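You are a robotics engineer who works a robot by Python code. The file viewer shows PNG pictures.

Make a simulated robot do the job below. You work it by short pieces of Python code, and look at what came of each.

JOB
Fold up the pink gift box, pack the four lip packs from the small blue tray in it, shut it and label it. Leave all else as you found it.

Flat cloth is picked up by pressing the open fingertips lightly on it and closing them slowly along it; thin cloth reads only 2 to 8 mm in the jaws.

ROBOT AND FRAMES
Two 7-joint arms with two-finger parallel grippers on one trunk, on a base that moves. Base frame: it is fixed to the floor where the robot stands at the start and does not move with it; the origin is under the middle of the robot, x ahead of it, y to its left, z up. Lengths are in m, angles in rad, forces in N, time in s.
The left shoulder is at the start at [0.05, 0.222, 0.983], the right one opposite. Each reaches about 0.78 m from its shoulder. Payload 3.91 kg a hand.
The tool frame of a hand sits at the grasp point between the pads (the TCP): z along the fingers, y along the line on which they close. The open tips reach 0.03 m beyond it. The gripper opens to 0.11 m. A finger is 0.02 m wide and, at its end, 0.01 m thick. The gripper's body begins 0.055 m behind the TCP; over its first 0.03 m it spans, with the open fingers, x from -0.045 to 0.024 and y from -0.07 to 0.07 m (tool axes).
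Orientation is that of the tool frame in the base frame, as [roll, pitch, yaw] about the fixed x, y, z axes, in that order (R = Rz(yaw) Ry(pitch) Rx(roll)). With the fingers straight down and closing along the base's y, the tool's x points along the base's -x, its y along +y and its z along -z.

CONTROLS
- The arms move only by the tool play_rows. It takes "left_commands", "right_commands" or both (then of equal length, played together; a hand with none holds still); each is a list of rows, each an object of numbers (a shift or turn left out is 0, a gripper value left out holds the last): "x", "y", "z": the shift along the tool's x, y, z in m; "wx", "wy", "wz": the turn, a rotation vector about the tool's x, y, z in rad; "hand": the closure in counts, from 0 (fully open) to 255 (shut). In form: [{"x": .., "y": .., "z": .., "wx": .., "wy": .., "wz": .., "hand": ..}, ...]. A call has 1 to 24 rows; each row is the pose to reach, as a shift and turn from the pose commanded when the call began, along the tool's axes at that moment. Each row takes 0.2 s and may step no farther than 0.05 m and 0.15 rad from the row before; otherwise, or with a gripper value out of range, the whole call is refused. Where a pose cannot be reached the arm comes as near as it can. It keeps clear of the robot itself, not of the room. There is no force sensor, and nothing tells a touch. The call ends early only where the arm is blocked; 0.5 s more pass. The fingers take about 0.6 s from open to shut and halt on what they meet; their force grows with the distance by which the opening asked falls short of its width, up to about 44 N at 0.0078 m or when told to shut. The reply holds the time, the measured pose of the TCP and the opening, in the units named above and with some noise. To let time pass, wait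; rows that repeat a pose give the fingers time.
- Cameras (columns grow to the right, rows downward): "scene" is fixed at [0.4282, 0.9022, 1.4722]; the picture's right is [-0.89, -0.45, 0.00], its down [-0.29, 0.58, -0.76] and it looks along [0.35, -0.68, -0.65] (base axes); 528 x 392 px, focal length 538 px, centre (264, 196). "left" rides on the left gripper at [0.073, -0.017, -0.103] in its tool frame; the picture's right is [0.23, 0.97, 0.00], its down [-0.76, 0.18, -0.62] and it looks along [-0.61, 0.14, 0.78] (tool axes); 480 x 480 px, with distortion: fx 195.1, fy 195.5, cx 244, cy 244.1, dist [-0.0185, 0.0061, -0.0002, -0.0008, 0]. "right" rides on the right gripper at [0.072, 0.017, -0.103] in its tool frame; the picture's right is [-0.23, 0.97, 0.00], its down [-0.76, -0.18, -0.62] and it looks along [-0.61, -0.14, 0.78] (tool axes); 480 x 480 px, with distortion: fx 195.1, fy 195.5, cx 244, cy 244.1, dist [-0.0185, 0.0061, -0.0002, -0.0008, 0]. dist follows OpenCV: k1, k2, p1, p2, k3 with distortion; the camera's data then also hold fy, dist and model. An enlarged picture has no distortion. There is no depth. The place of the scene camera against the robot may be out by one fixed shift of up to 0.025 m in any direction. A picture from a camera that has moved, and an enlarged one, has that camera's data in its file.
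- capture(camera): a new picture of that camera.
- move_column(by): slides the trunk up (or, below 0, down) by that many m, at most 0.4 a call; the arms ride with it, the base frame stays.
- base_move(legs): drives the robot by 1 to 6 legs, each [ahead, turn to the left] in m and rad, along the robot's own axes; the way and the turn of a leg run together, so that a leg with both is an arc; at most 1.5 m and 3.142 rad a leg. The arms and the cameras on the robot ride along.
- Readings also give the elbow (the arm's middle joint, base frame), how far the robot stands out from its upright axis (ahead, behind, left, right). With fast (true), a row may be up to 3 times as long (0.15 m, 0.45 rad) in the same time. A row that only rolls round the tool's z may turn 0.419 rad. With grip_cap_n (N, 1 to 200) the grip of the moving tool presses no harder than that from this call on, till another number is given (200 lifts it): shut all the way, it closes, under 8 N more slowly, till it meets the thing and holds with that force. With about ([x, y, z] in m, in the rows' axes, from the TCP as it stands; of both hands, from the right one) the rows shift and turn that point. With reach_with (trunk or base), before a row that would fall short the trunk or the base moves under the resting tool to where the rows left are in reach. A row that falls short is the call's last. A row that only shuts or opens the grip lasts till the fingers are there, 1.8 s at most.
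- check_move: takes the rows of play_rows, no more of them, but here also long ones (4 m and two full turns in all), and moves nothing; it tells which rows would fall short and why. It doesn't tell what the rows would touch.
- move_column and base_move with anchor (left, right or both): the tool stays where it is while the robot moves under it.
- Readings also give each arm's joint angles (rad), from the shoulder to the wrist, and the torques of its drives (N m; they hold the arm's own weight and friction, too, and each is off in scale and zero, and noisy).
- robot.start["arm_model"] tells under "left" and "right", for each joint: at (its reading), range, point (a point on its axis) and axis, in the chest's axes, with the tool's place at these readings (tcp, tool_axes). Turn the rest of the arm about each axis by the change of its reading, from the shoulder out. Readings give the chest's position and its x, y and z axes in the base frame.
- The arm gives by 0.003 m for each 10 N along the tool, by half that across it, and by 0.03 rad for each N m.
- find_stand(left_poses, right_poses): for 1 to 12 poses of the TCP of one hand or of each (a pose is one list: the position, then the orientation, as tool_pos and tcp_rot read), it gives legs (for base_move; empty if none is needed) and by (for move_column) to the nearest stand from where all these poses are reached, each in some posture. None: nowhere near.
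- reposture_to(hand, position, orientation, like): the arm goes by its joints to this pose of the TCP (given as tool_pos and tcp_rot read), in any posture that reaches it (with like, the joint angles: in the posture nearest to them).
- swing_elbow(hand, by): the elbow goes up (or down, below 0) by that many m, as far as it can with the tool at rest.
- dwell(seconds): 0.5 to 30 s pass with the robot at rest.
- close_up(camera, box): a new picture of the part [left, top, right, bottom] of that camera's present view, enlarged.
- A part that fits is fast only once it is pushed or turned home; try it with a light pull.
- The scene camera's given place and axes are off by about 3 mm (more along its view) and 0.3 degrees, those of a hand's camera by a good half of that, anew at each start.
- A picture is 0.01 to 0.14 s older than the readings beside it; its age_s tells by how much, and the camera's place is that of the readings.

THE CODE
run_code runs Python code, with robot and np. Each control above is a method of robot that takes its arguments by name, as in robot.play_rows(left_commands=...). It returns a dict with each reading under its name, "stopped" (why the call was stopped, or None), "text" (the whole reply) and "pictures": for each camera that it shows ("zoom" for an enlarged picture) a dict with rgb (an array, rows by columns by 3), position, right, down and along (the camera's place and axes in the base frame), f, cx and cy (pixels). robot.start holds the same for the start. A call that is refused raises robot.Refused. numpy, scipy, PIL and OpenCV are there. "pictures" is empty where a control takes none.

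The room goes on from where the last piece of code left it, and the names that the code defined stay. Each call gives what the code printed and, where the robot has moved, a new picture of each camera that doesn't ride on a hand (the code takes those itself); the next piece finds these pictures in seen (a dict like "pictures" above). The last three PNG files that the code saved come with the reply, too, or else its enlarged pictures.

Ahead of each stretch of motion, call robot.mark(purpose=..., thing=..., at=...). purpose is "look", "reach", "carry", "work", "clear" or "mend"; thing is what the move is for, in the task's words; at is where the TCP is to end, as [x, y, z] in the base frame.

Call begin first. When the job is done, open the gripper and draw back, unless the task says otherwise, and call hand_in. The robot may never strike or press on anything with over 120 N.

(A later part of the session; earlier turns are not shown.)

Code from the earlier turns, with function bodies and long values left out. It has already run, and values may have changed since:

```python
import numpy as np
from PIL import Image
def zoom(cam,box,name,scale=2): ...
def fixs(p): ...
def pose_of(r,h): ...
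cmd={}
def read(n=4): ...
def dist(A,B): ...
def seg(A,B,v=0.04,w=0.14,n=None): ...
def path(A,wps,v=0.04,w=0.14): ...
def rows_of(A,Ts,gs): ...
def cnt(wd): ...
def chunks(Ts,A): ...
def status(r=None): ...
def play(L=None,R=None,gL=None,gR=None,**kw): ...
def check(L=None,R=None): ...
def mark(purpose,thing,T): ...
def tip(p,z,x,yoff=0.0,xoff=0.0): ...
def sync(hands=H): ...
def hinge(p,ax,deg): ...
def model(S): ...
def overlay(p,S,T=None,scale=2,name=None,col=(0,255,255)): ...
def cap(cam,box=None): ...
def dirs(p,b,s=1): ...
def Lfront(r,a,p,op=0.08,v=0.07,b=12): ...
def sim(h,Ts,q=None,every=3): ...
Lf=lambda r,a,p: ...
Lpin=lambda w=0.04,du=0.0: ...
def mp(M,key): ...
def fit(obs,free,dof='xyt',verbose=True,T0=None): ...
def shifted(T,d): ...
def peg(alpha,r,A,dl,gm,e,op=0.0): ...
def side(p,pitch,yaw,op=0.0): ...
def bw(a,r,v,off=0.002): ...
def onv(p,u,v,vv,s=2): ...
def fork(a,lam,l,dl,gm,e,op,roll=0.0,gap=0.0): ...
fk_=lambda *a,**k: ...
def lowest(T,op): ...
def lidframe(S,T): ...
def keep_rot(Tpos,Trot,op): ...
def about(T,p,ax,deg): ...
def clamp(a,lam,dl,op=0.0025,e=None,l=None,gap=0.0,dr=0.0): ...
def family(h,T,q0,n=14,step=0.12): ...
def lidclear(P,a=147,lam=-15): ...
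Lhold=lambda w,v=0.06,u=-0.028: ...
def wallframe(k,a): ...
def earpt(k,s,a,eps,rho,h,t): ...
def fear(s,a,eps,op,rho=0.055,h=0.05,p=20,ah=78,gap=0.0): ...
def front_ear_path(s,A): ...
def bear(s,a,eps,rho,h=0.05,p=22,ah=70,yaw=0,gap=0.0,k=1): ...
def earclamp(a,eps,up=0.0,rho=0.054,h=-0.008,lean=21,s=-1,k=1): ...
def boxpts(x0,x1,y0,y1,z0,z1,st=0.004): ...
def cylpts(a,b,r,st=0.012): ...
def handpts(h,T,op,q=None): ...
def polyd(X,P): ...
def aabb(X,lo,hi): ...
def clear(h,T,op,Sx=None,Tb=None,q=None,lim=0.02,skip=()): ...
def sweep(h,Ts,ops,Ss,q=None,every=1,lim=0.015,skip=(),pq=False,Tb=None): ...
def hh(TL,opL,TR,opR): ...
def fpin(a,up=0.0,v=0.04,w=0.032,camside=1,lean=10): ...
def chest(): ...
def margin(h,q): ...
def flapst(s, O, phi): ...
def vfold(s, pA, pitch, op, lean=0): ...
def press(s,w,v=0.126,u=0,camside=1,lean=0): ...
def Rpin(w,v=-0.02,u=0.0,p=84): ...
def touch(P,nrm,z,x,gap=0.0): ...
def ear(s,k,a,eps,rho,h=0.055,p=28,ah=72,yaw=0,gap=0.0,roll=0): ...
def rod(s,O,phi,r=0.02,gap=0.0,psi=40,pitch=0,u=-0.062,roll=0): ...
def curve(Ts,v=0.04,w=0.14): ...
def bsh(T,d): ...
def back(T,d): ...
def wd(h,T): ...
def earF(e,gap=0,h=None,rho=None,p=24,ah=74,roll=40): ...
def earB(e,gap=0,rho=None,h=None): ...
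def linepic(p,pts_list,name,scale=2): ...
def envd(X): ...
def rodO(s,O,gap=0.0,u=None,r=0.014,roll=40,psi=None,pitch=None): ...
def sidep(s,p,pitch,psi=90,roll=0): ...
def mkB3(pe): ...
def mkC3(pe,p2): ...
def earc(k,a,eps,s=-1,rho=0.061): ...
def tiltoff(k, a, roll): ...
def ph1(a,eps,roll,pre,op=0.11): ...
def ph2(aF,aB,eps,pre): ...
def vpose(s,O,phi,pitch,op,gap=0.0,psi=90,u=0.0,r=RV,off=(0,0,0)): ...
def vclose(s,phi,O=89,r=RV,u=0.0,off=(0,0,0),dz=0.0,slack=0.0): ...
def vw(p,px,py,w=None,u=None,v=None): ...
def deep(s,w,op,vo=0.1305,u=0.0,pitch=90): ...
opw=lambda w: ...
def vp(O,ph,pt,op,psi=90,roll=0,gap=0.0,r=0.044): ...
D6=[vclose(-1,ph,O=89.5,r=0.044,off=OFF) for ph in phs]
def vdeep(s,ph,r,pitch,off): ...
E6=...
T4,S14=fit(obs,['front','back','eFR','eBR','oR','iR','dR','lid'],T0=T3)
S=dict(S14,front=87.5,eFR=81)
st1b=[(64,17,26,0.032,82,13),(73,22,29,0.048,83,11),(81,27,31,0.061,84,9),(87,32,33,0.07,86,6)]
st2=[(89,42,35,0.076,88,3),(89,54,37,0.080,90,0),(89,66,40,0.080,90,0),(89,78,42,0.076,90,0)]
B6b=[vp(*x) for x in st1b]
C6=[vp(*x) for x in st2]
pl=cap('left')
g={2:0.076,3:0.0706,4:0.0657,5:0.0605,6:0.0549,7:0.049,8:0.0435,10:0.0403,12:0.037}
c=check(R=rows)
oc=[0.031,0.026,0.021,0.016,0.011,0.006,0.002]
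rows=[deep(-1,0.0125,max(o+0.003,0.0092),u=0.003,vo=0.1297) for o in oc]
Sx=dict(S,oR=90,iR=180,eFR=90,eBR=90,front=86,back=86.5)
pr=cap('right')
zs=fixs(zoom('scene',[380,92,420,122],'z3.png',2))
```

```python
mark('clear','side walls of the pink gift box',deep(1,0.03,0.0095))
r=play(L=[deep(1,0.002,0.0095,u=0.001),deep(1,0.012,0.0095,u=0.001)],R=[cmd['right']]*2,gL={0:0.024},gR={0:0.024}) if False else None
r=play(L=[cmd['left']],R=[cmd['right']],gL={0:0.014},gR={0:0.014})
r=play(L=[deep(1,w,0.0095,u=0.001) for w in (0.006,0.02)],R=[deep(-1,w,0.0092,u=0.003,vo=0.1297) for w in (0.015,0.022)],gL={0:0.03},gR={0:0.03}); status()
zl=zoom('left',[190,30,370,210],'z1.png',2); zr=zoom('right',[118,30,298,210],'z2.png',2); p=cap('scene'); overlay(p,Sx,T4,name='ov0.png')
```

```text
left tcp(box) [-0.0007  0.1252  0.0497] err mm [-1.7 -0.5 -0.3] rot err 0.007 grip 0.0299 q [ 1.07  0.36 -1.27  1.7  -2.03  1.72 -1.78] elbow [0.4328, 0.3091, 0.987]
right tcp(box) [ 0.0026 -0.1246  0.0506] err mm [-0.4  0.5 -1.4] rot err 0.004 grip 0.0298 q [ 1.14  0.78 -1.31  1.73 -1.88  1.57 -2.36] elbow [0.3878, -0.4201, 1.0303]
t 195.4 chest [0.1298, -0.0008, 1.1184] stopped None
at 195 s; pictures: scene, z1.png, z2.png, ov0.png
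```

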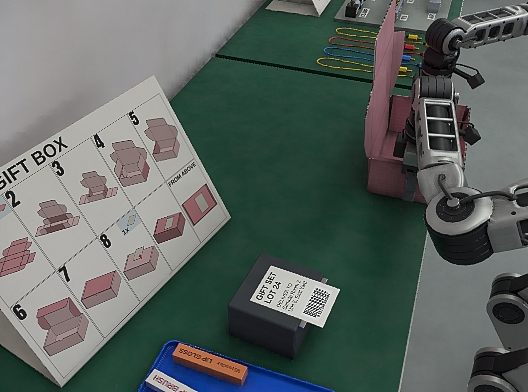

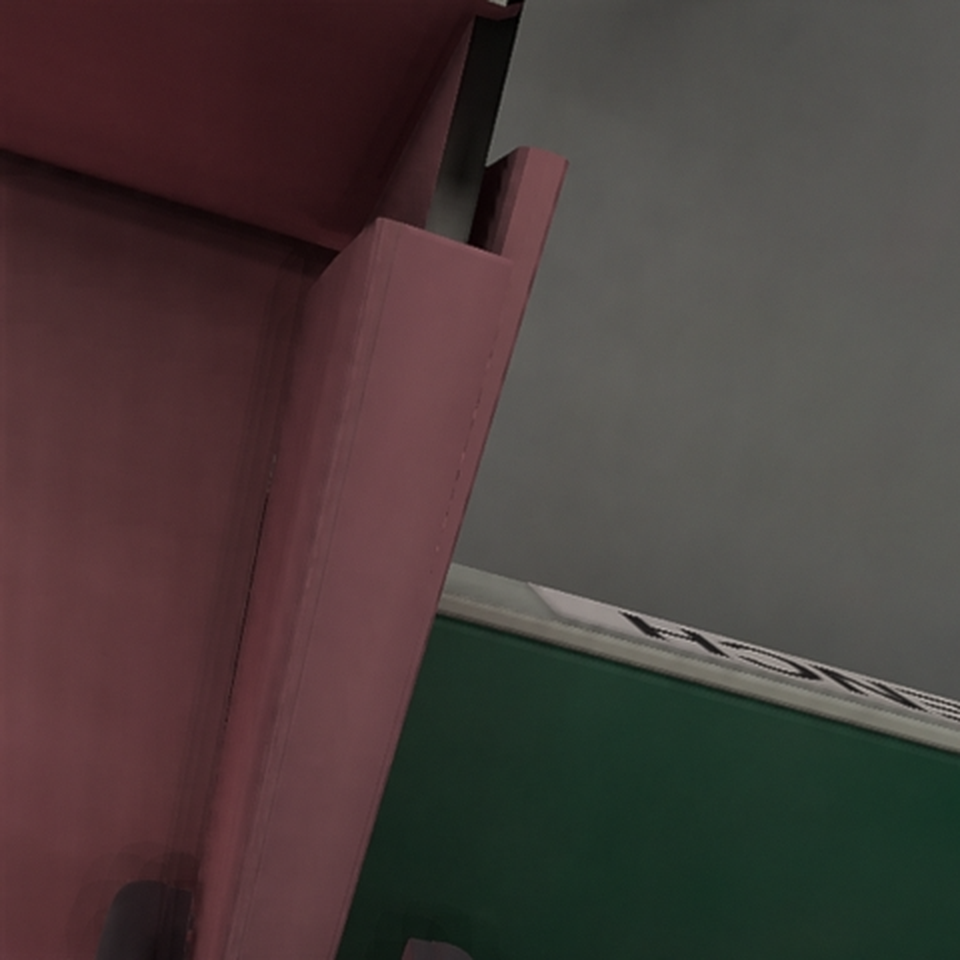

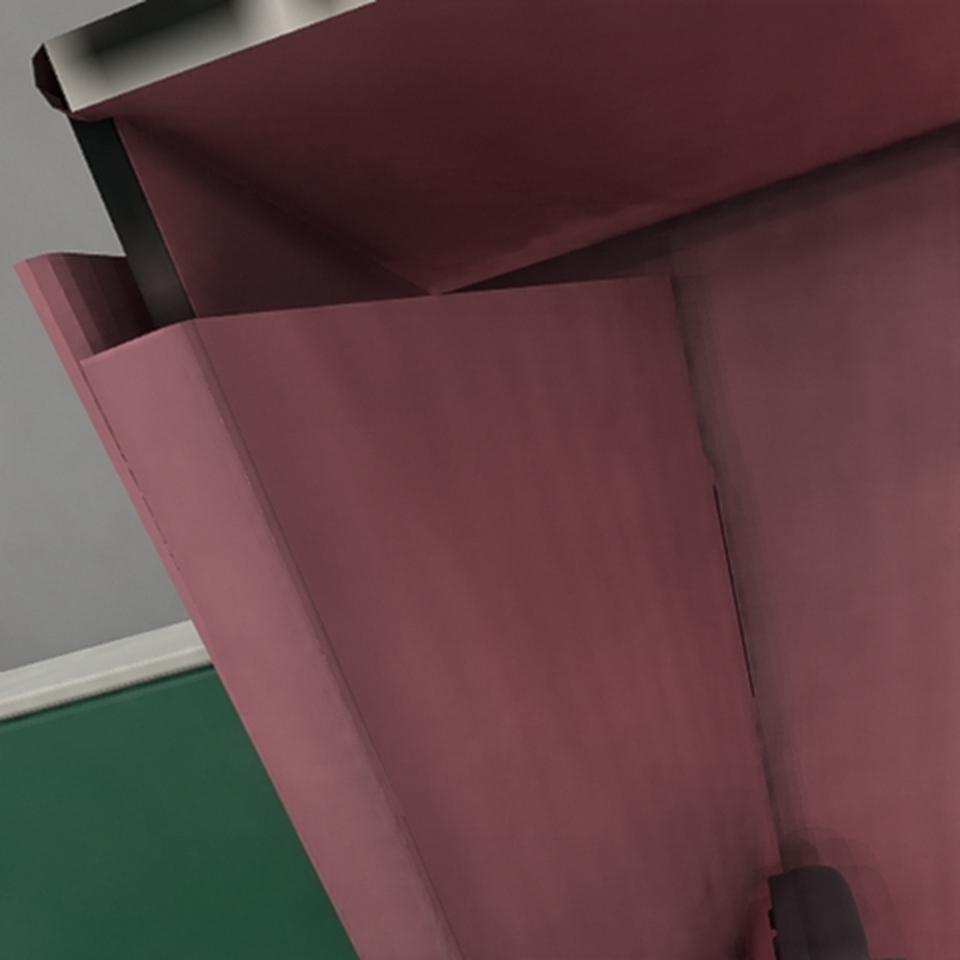

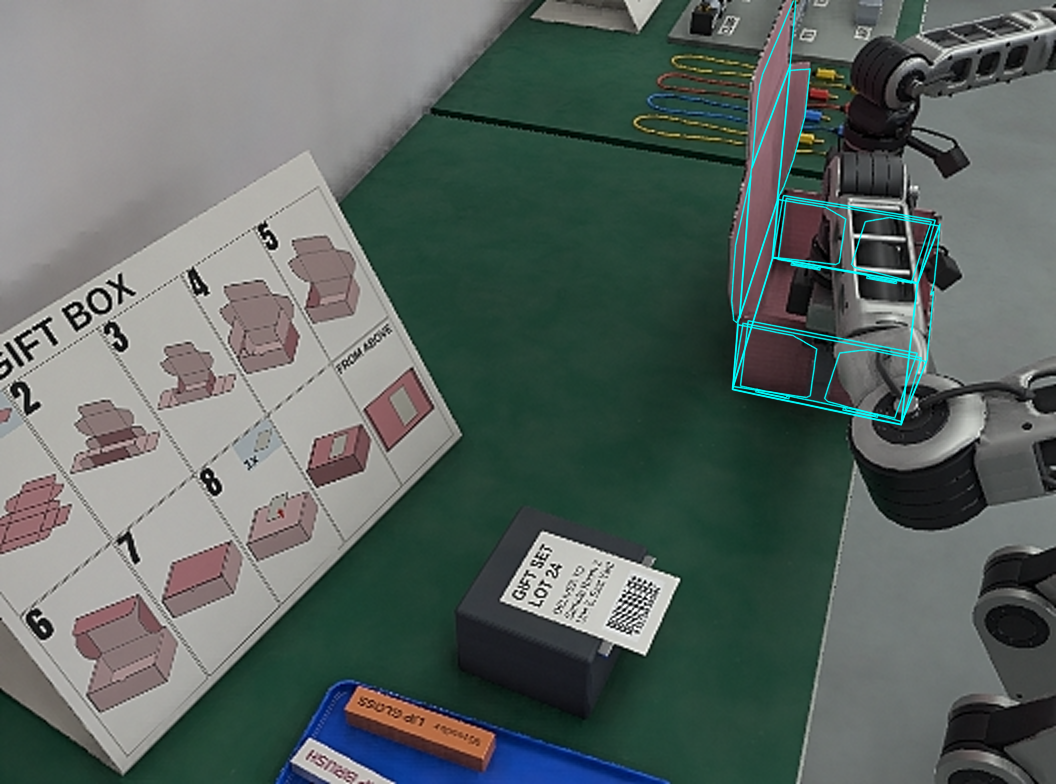

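```python
mark('work','right side wall of the pink gift box',deep(-1,0.0,0.0092))
oc=[0.03,0.025,0.02,0.015,0.0093]
rows=[deep(-1,w,0.0092,u=0.003,vo=0.1297) for w in (0.016,0.012,0.011,0.011,0.011,0.011)]
r=play(R=rows,gR={i+1:o for i,o in enumerate(oc) if i}); status()
zr=zoom('right',[118,30,298,210],'z1.png',2)
r=play(R=[deep(-1,w,0.0092,u=0.003,vo=0.1297) for w in (0.006,0.001,-0.003,-0.006)]); status()
zr=zoom('right',[118,30,298,210],'z2.png',2); zs=fixs(zoom('scene',[380,92,420,122],'z3.png',2))
```

```text
left tcp(box) [-0.0009  0.1252  0.0497] err mm [-1.9 -0.6 -0.3] rot err 0.005 grip 0.0297 q [ 1.07  0.36 -1.27  1.7  -2.03  1.73 -1.78] elbow [0.4328, 0.3091, 0.987]
right tcp(box) [ 0.0025 -0.1268  0.0404] err mm [-0.5 -1.7 -0.6] rot err 0.002 grip 0.0103 q [ 1.13  0.78 -1.32  1.72 -1.88  1.55 -2.37] elbow [0.3842, -0.4173, 1.028]
t 197.2 chest [0.1297, -0.0009, 1.1185] stopped None
left tcp(box) [-0.0006  0.1257  0.052 ] err mm [-1.6 -0.   2. ] rot err 0.007 grip 0.0297 q [ 1.07  0.36 -1.27  1.7  -2.03  1.73 -1.78] elbow [0.4328, 0.3091, 0.987]
right tcp(box) [ 0.0025 -0.1262  0.0295] err mm [-0.5 -1.1  5.5] rot err 0.003 grip 0.0094 q [ 1.11  0.77 -1.33  1.7  -1.9   1.52 -2.38] elbow [0.3857, -0.4138, 1.0243]
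t 198.2 chest [0.1295, 0.0003, 1.1188] stopped None
at 198 s; pictures: scene, z1.png, z2.png, z3.png
```

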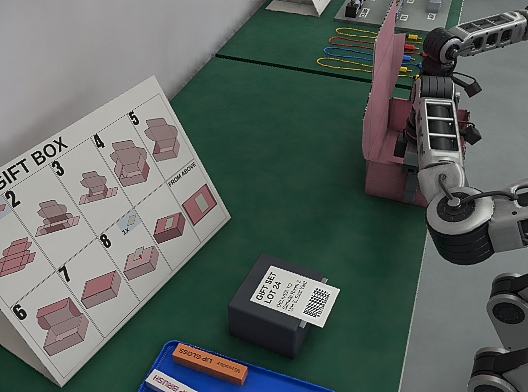

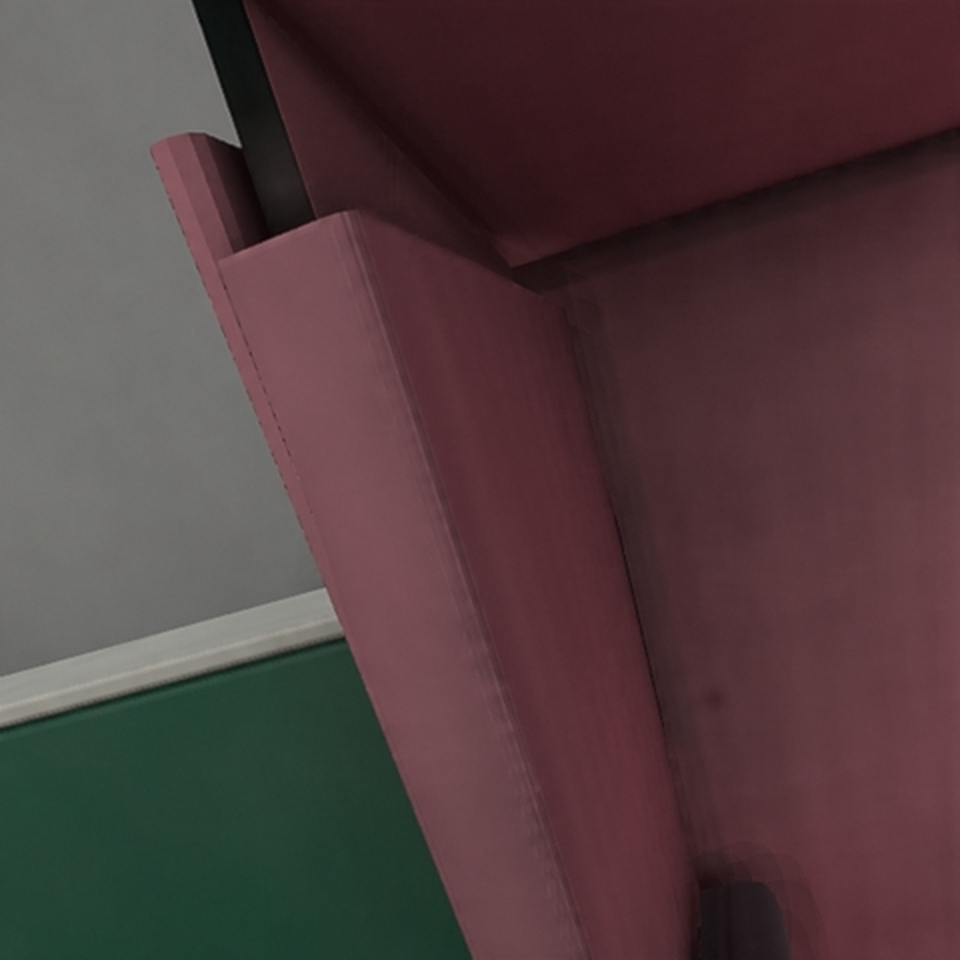

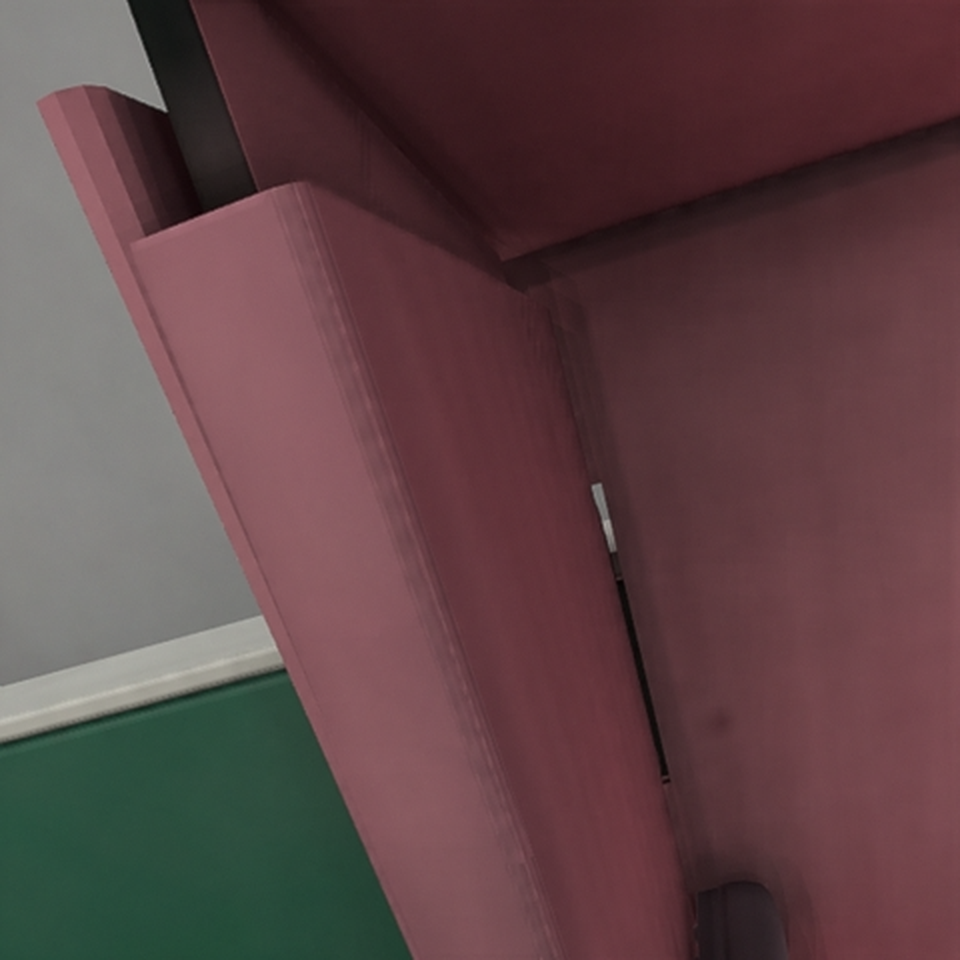

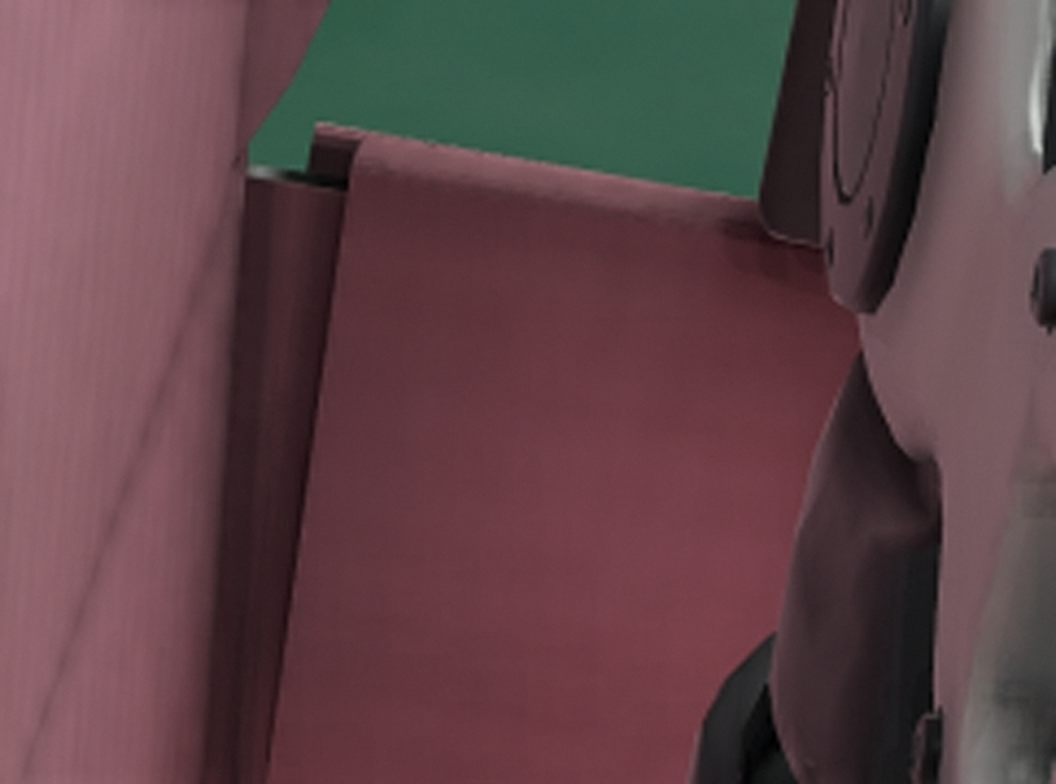

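```python
mark('clear','side walls of the pink gift box',deep(-1,0.1,0.0092))
r=play(R=[deep(-1,-0.002,0.0092,u=0.003,vo=0.1297)],gR={0:0.016})
r=play(R=[deep(-1,w,0.0092,u=0.003,vo=0.1297) for w in (0.008,0.022)],gR={0:0.03}); status()
zl=zoom('left',[190,30,370,210],'z1.png',2); zr=zoom('right',[118,30,298,210],'z2.png',2); zs=fixs(zoom('scene',[380,92,420,122],'z3.png',2))
```

```text
left tcp(box) [0.0012 0.126  0.0513] err mm [0.2 0.3 1.3] rot err 0.005 grip 0.0297 q [ 1.07  0.36 -1.27  1.7  -2.03  1.73 -1.77] elbow [0.4328, 0.3091, 0.987]
right tcp(box) [ 0.003  -0.1249  0.0511] err mm [-0.   0.2 -0.9] rot err 0.002 grip 0.03 q [ 1.14  0.78 -1.31  1.73 -1.87  1.57 -2.36] elbow [0.3868, -0.4177, 1.0294]
t 199.8 chest [0.1292, -0.0001, 1.1186] stopped None
at 200 s; pictures: scene, z1.png, z2.png, z3.png
```

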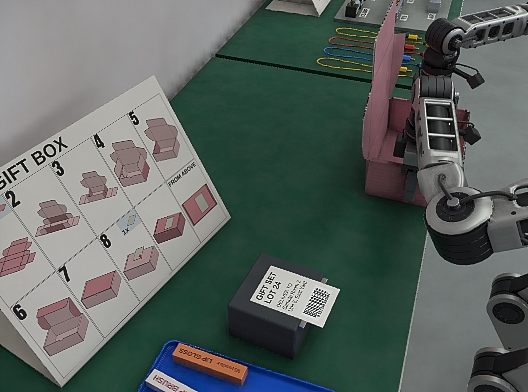

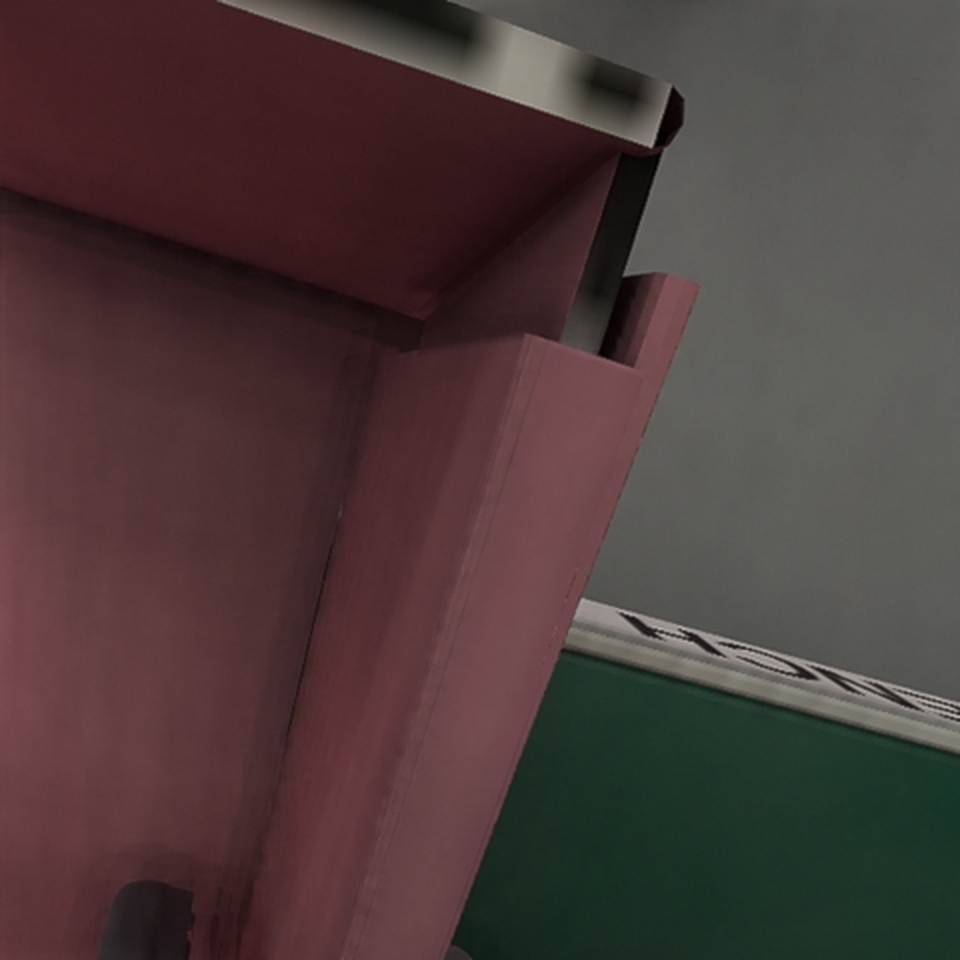

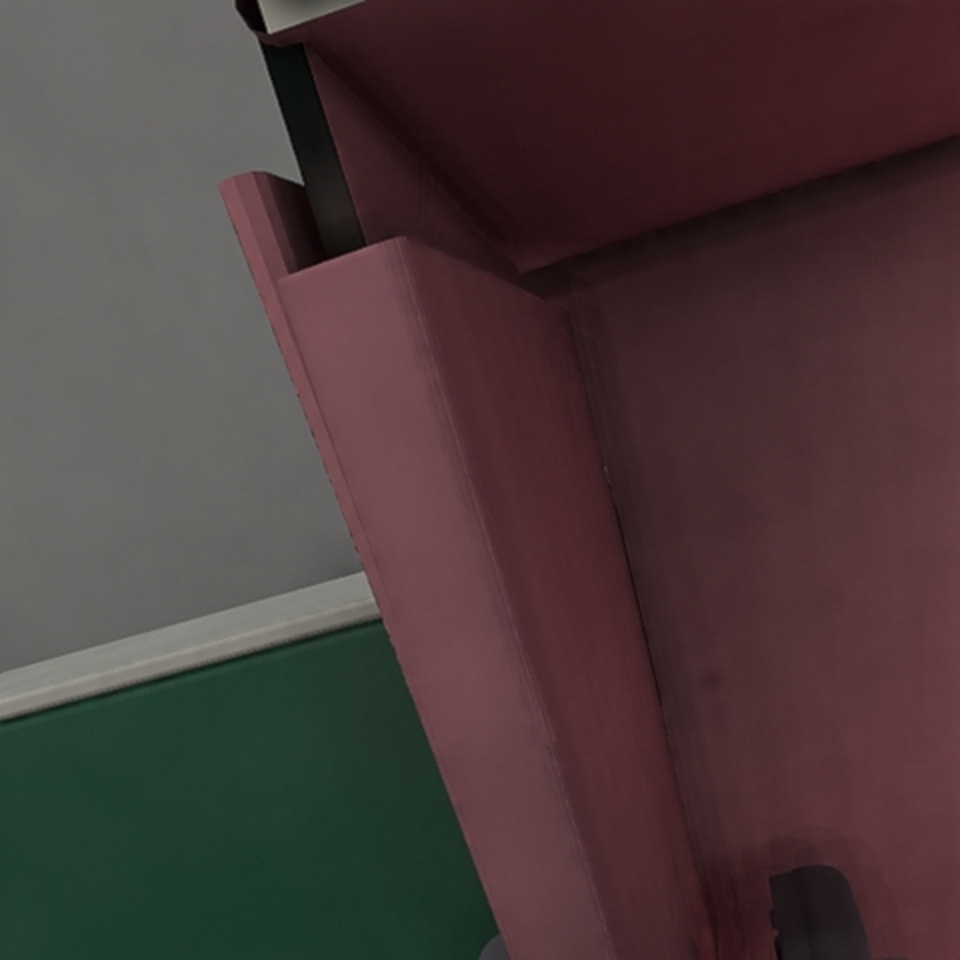

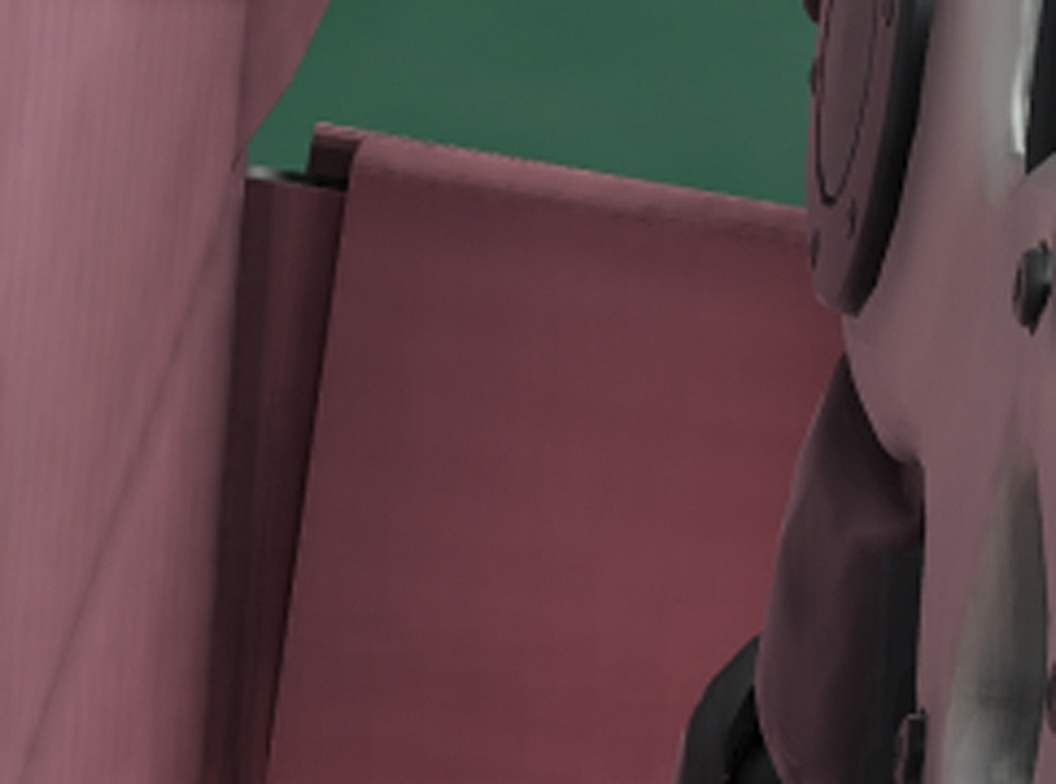

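```python
zs=fixs(zoom('scene',[378,112,422,145],'z1.png',2))
p=cap('scene'); pl=cap('left'); pr=cap('right')
Sx.update(front=85.5,back=86)
overlay(pl,Sx,T4,name='l0.png'); overlay(pr,Sx,T4,name='r0.png')
```

```text
at 200 s; pictures: z1.png, l0.png, r0.png
```

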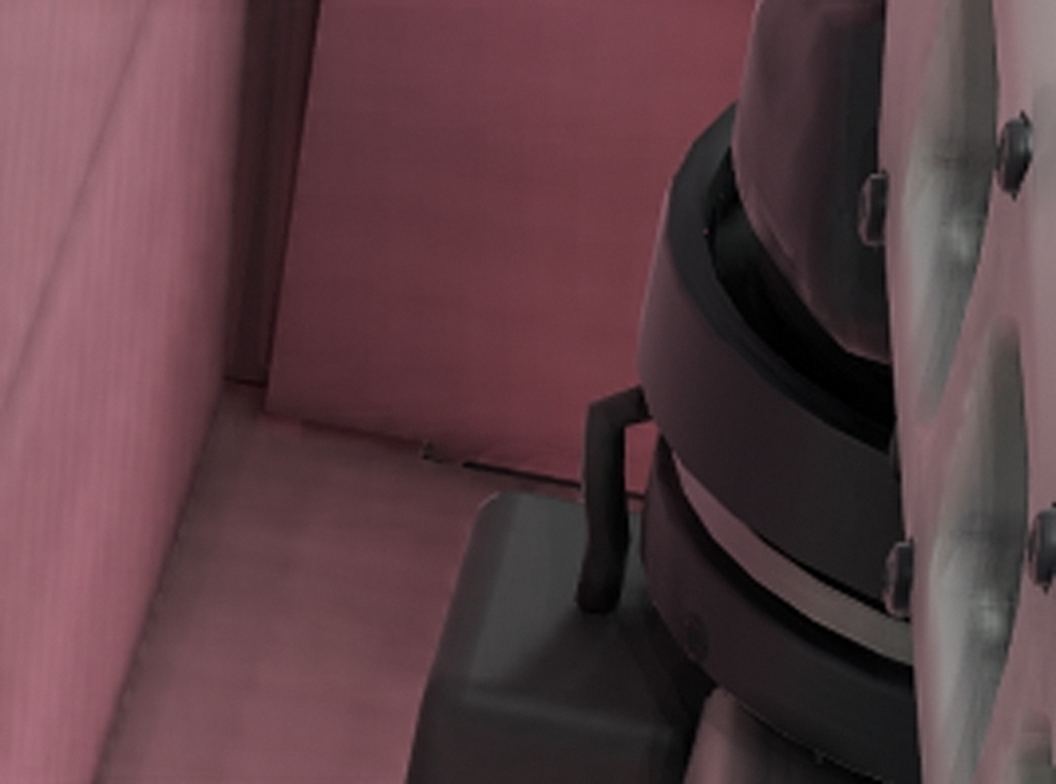

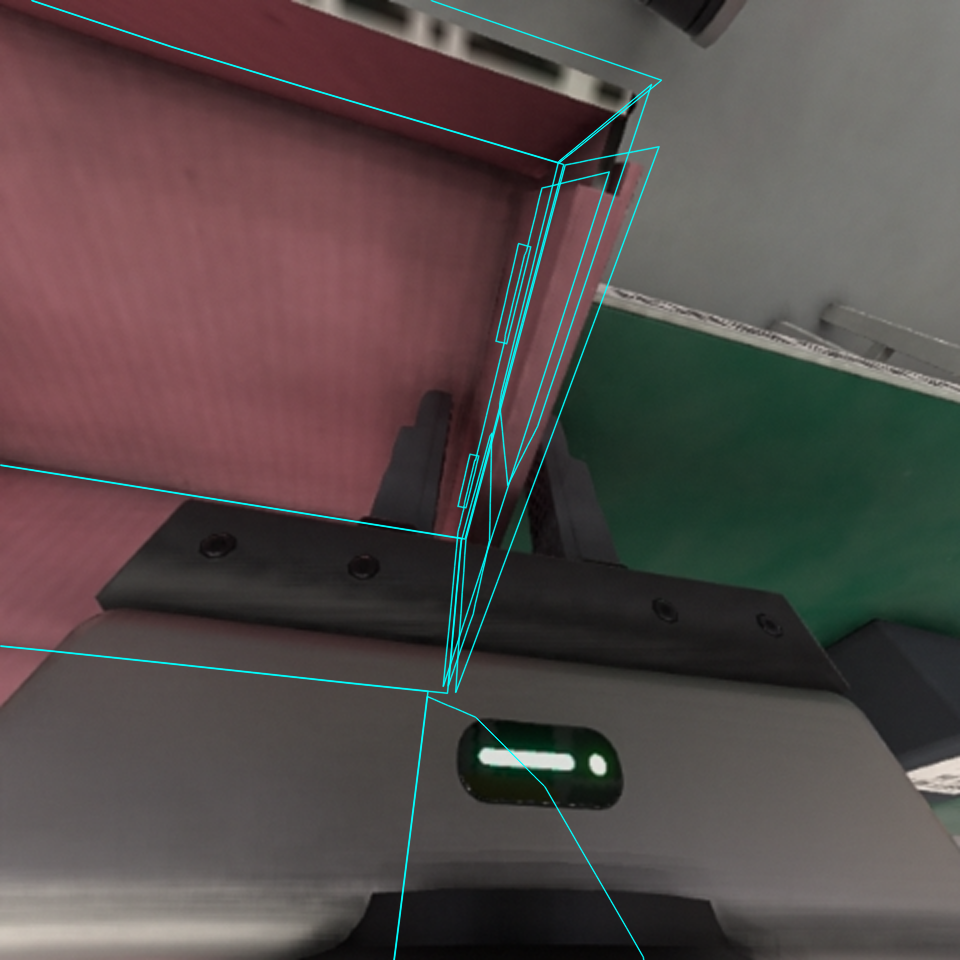

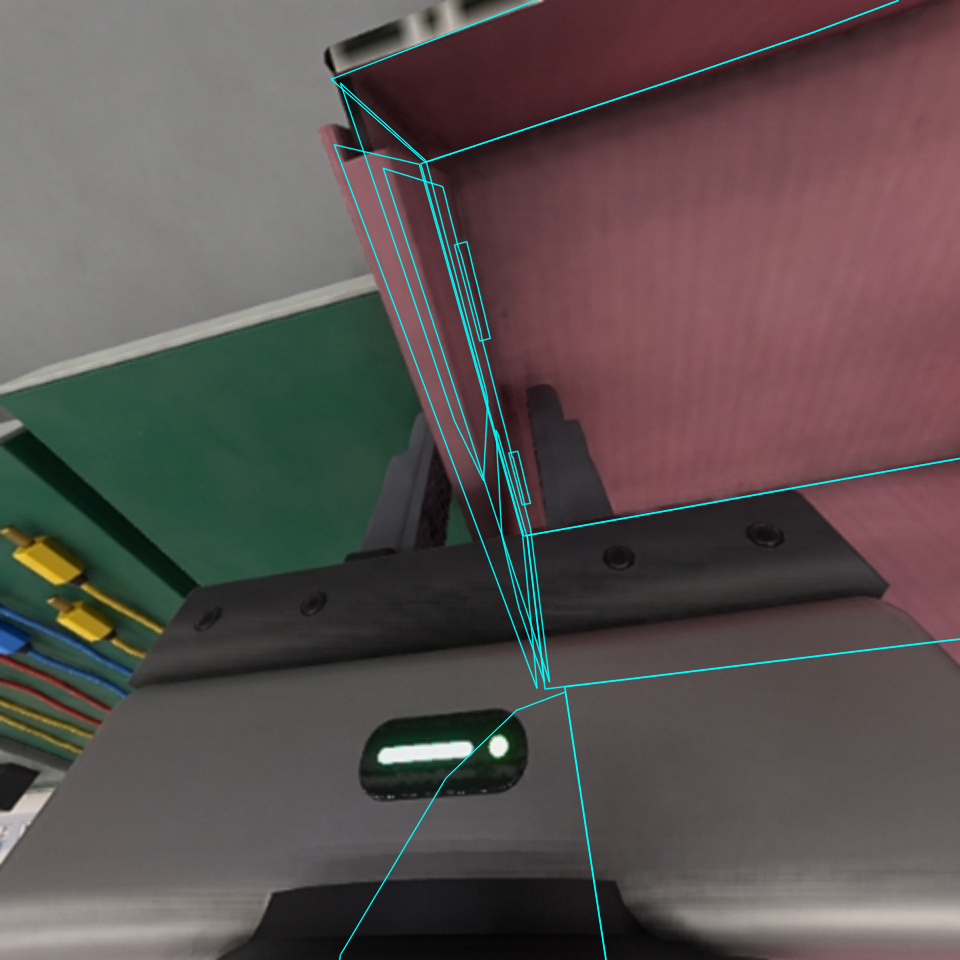

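```python
def top(s,w,v=0.118,lean=5,u=0.003):
    ln=np.radians(lean); return tip([u,s*v,w],[0,s*np.sin(ln),-np.cos(ln)],[-1,0,0])
Lr=curve([cmd['left'],deep(1,0.06,0.0095,u=0.001),deep(1,0.099,0.0095,u=0.002),top(1,0.101)],[0.04,0.03,0.006]); Rr=curve([cmd['right'],deep(-1,0.06,0.0092,u=0.003,vo=0.1297),deep(-1,0.101,0.0092,u=0.003,vo=0.1297),top(-1,0.103)],[0.04,0.03,0.006])
L2=[top(1,w) for w in (0.094,0.087,0.081,0.077)]; R2=[top(-1,w) for w in (0.095,0.088,0.082,0.078)]
print(len(Lr),len(Rr),round(hh(Lr[-1],0,Rr[-1],0),3)); c=check(L=Lr+L2,R=Rr+R2); assert 'every row' in c['text']
mark('work','side walls of the pink gift box',L2[-1])
n=max(len(Lr),len(Rr)); Lr+=[Lr[-1]]*(n-len(Lr)); Rr+=[Rr[-1]]*(n-len(Rr))
r=play(L=Lr+L2,R=Rr+R2,gL={n-1:0.0},gR={n-1:0.0}); status()
zs=fixs(zoom('scene',[378,112,422,145],'z1.png',2)); za=zoom('scene',[362,152,390,173],'z2.png',2); zl=zoom('left',[170,80,350,260],'z3.png',2)
```

```text
5 4 0.075
every row is in reach
left tcp(box) [0.0016 0.1149 0.112 ] err mm [-1.4 -0.5  5.1] rot err 0.003 grip 0.0 q [ 1.39  0.31 -1.48  1.66 -1.75  1.71 -1.67] elbow [0.4652, 0.2951, 1.0676]
right tcp(box) [ 0.0021 -0.1166  0.1129] err mm [-0.9 -1.2  5. ] rot err 0.005 grip 0.0 q [ 1.27  0.73 -1.3   1.77 -1.84  1.74 -2.28] elbow [0.4065, -0.4072, 1.0578]
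t 201.8 chest [0.1295, 0.0016, 1.1227] stopped None
at 202 s; pictures: scene, z1.png, z2.png, z3.png
```

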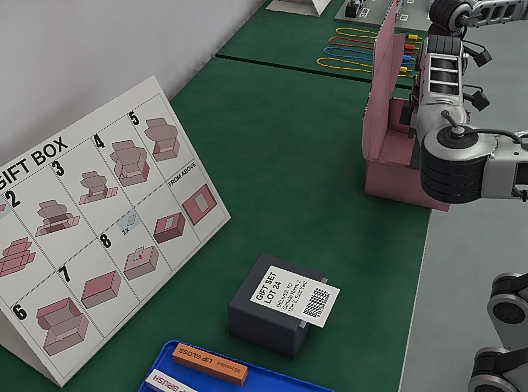

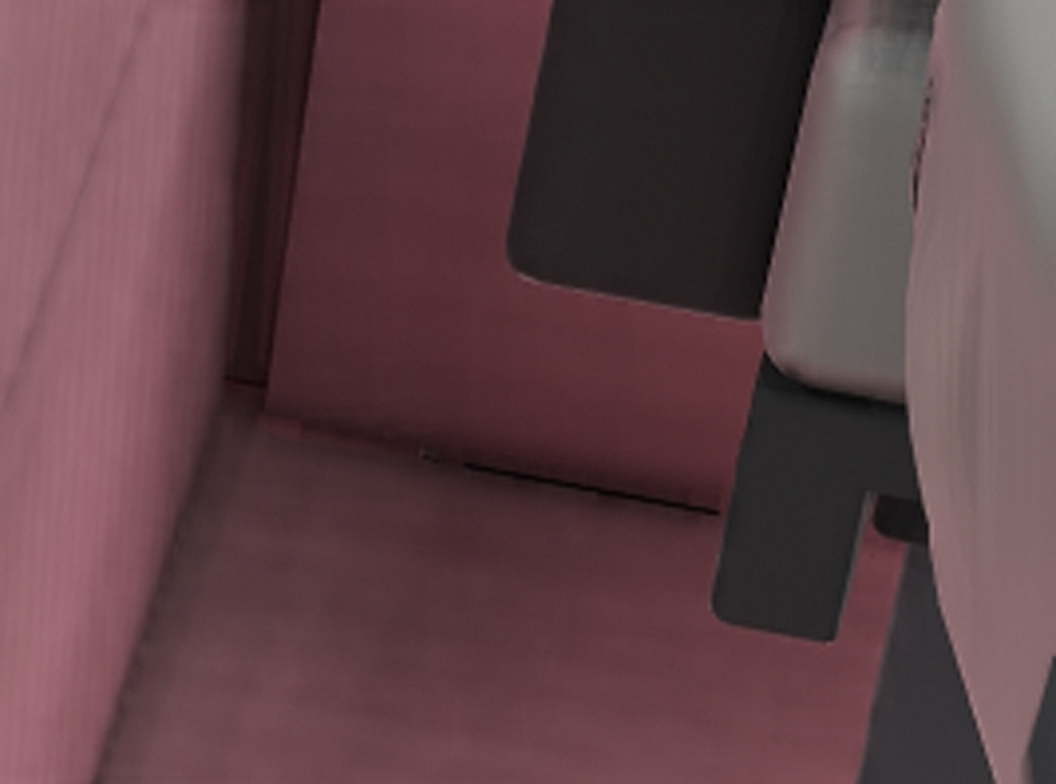

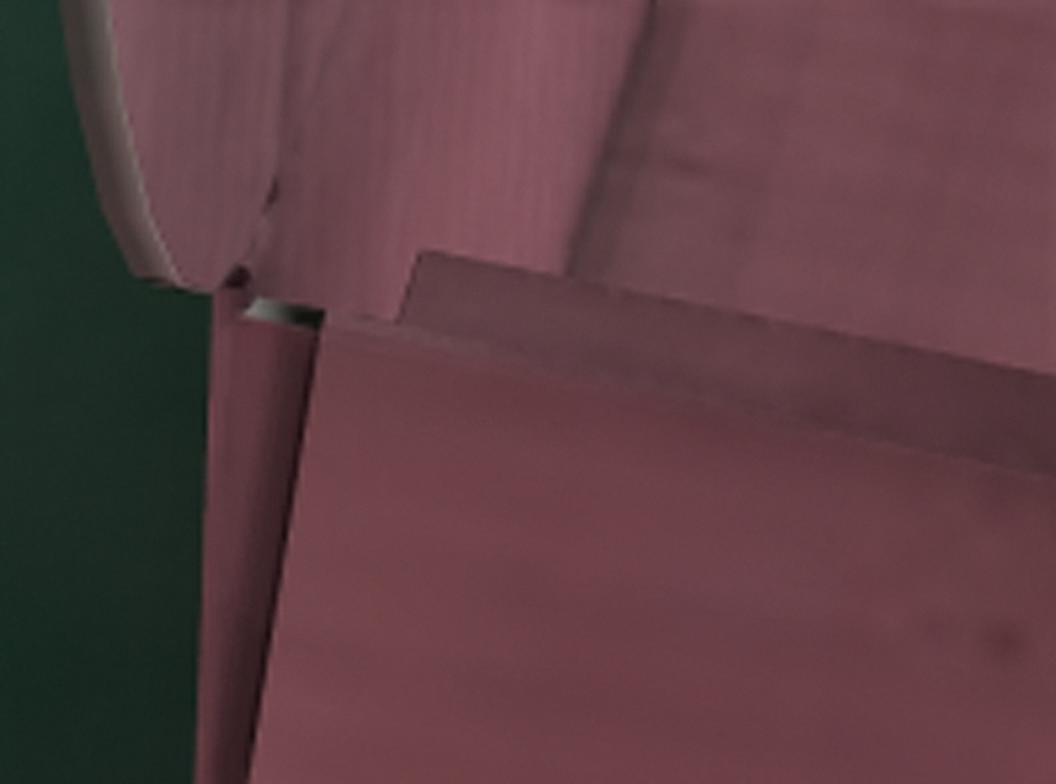

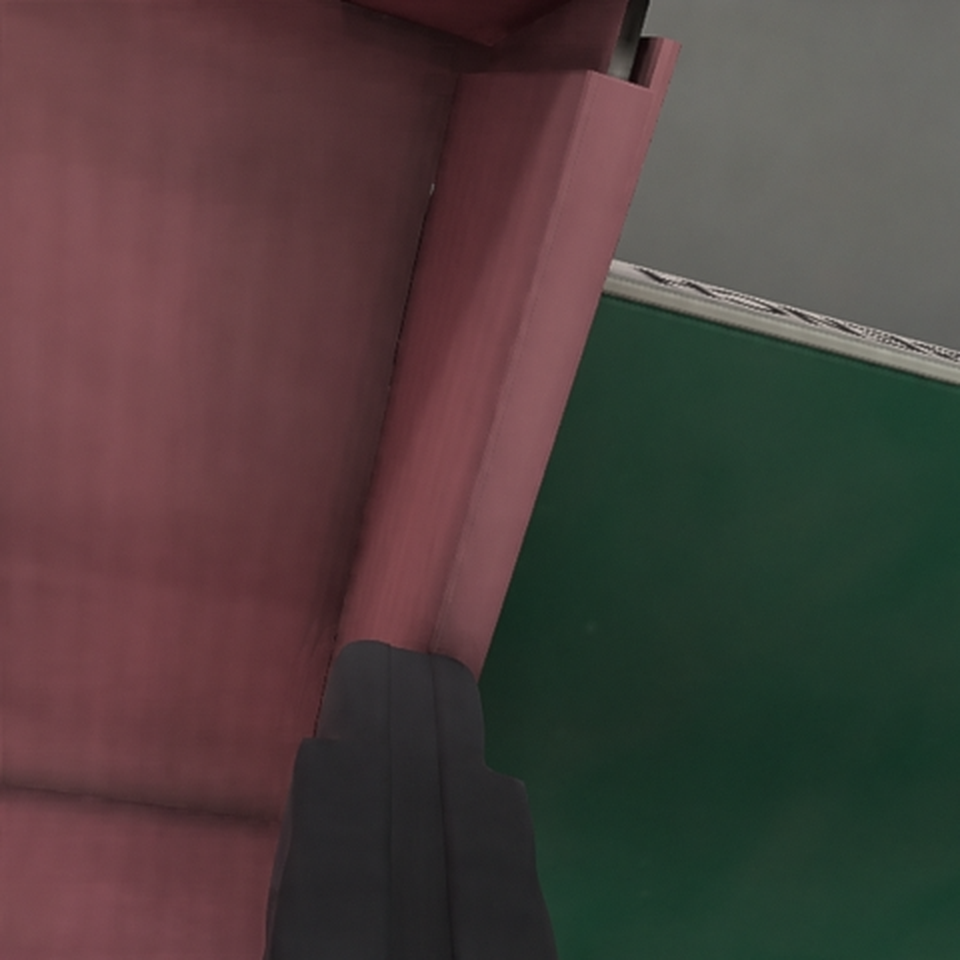

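```python
zs_p,za_p=zs,za
zq_p=zoom('scene',[390,124,412,140],'z3.png',2)
mark('clear','side walls of the pink gift box',top(1,0.1))
r=play(L=[top(1,0.088),top(1,0.1,v=0.123,lean=2)],R=[top(-1,0.089),top(-1,0.105,v=0.123,lean=2)]); status()
zs=fixs(zoom('scene',[378,112,422,145],'z1.png',2)); za=zoom('scene',[362,152,390,173],'z2.png',2); zq=zoom('scene',[390,124,412,140],'z3.png',2)
def en(p): 
    a=p['rgb'].astype(float); return np.clip((a/ a.mean()*0.55)**0.8*255,0,255).astype(np.uint8)
Image.fromarray(np.vstack([np.hstack([en(zq_p),en(zq)]),np.hstack([en(za_p),en(za)])])).save('z3.png')
```

```text
left tcp(box) [0.0021 0.1226 0.13  ] err mm [-0.9  0.6  0. ] rot err 0.003 grip 0.0 q [ 1.4   0.37 -1.43  1.72 -1.72  1.7  -1.68] elbow [0.4626, 0.3107, 1.0775]
right tcp(box) [ 0.0019 -0.1207  0.1337] err mm [-1.1  1.3 -1.3] rot err 0.006 grip 0.0 q [ 1.29  0.77 -1.26  1.78 -1.77  1.76 -2.3 ] elbow [0.3982, -0.4132, 1.0633]
t 202.7 chest [0.1296, 0.0006, 1.1227] stopped None
at 203 s; pictures: scene, z1.png, z2.png, z3.png
```

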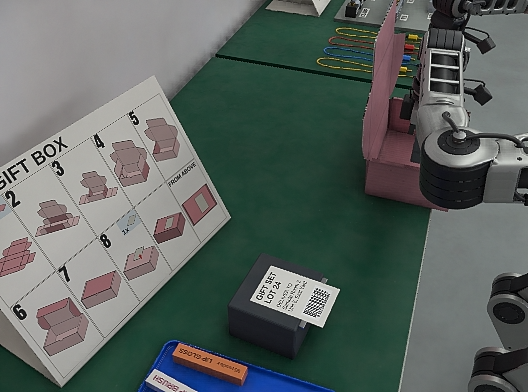

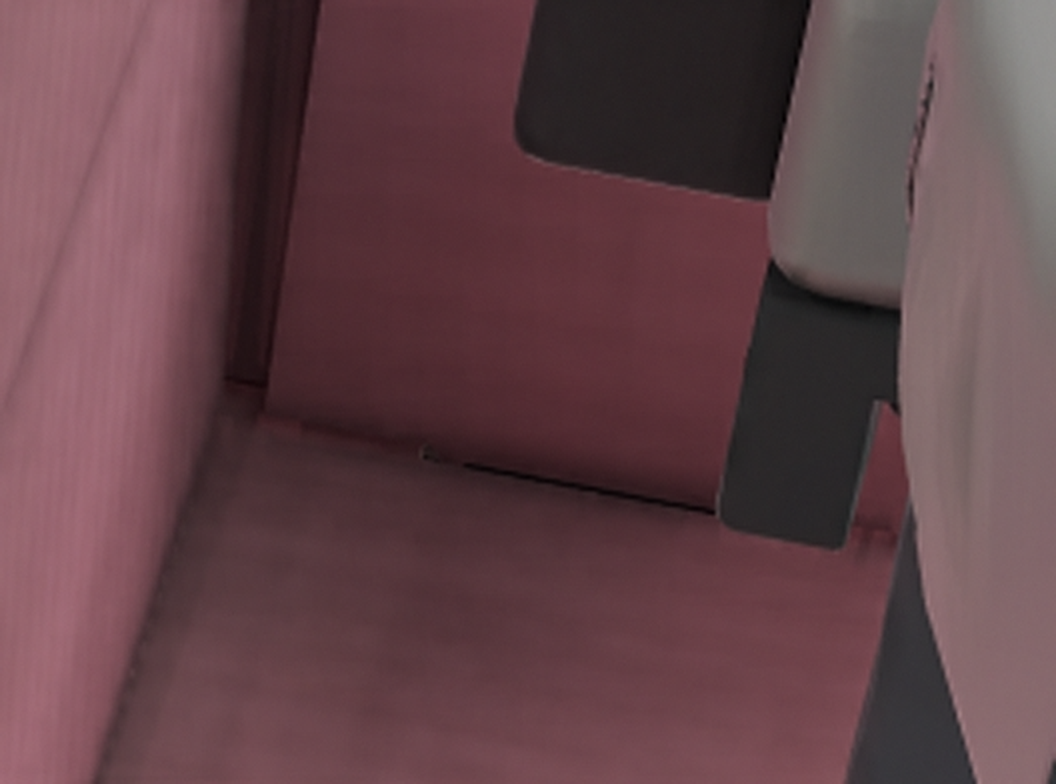

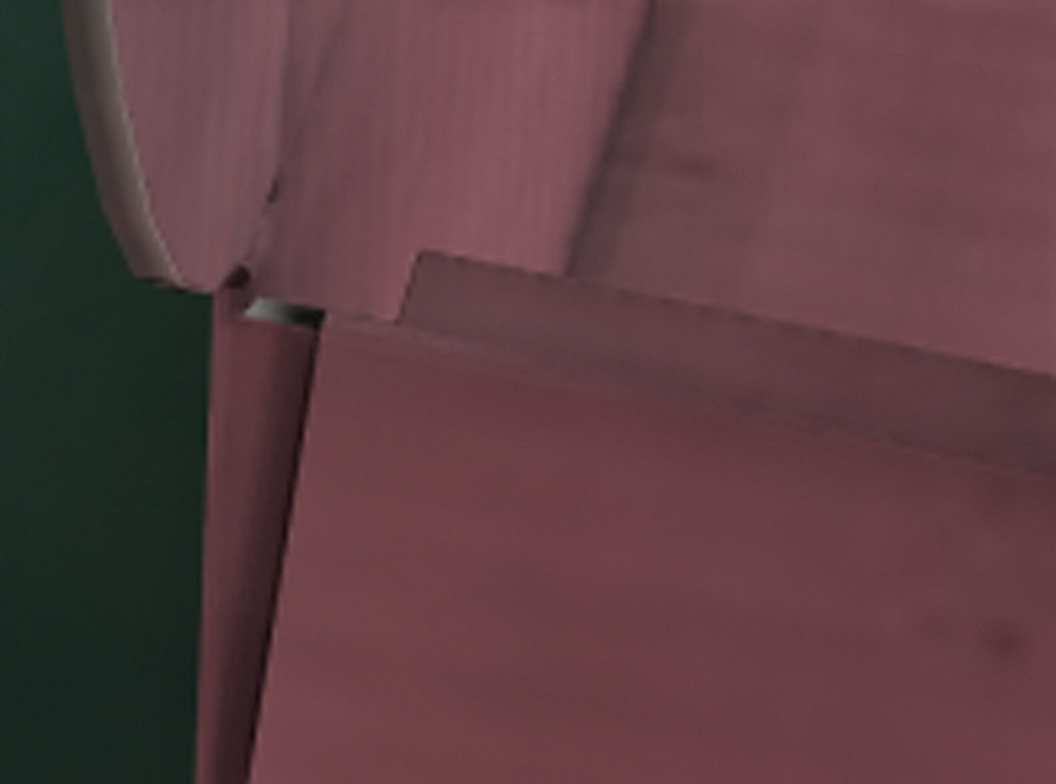

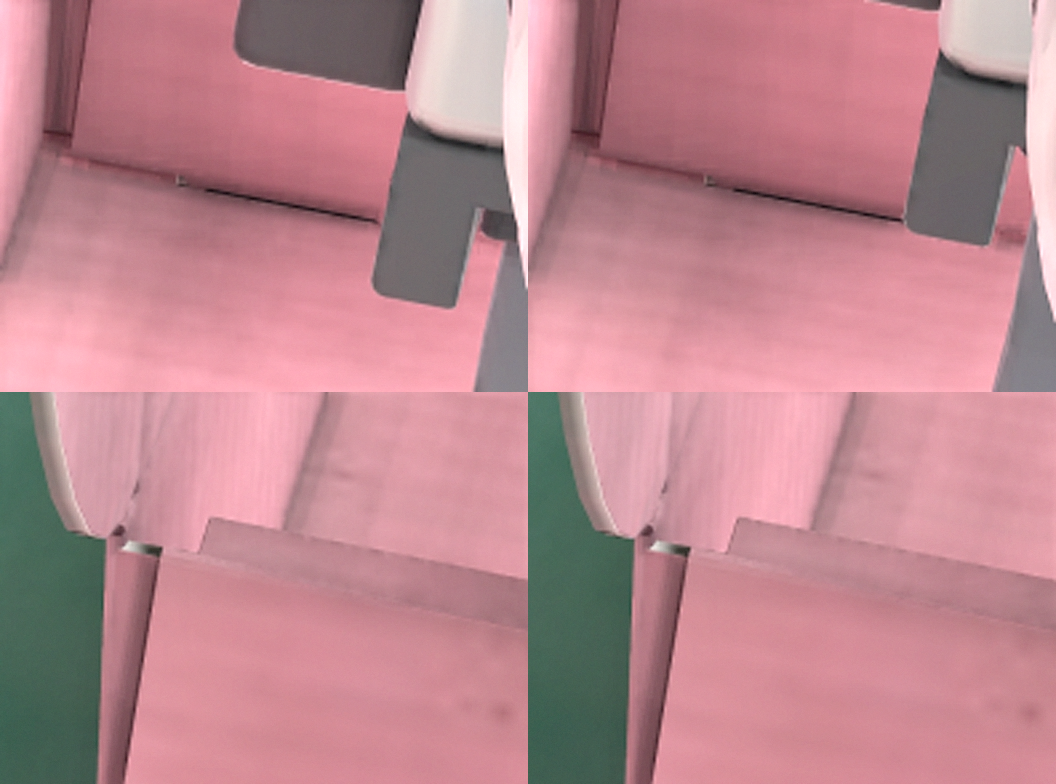

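```python
S=dict(Sx,front=85.5,back=86,oL=90,iL=180,oR=90,iR=180,eFL=90,eBL=90,eFR=90,eBR=90)
pl=cap('left'); pr=cap('right'); p=cap('scene')
overlay(pl,S,T4,name='l0.png'); overlay(pr,S,T4,name='r0.png'); overlay(p,S,T4,name='ov0.png')
```

```text
at 203 s; pictures: l0.png, r0.png, ov0.png
```

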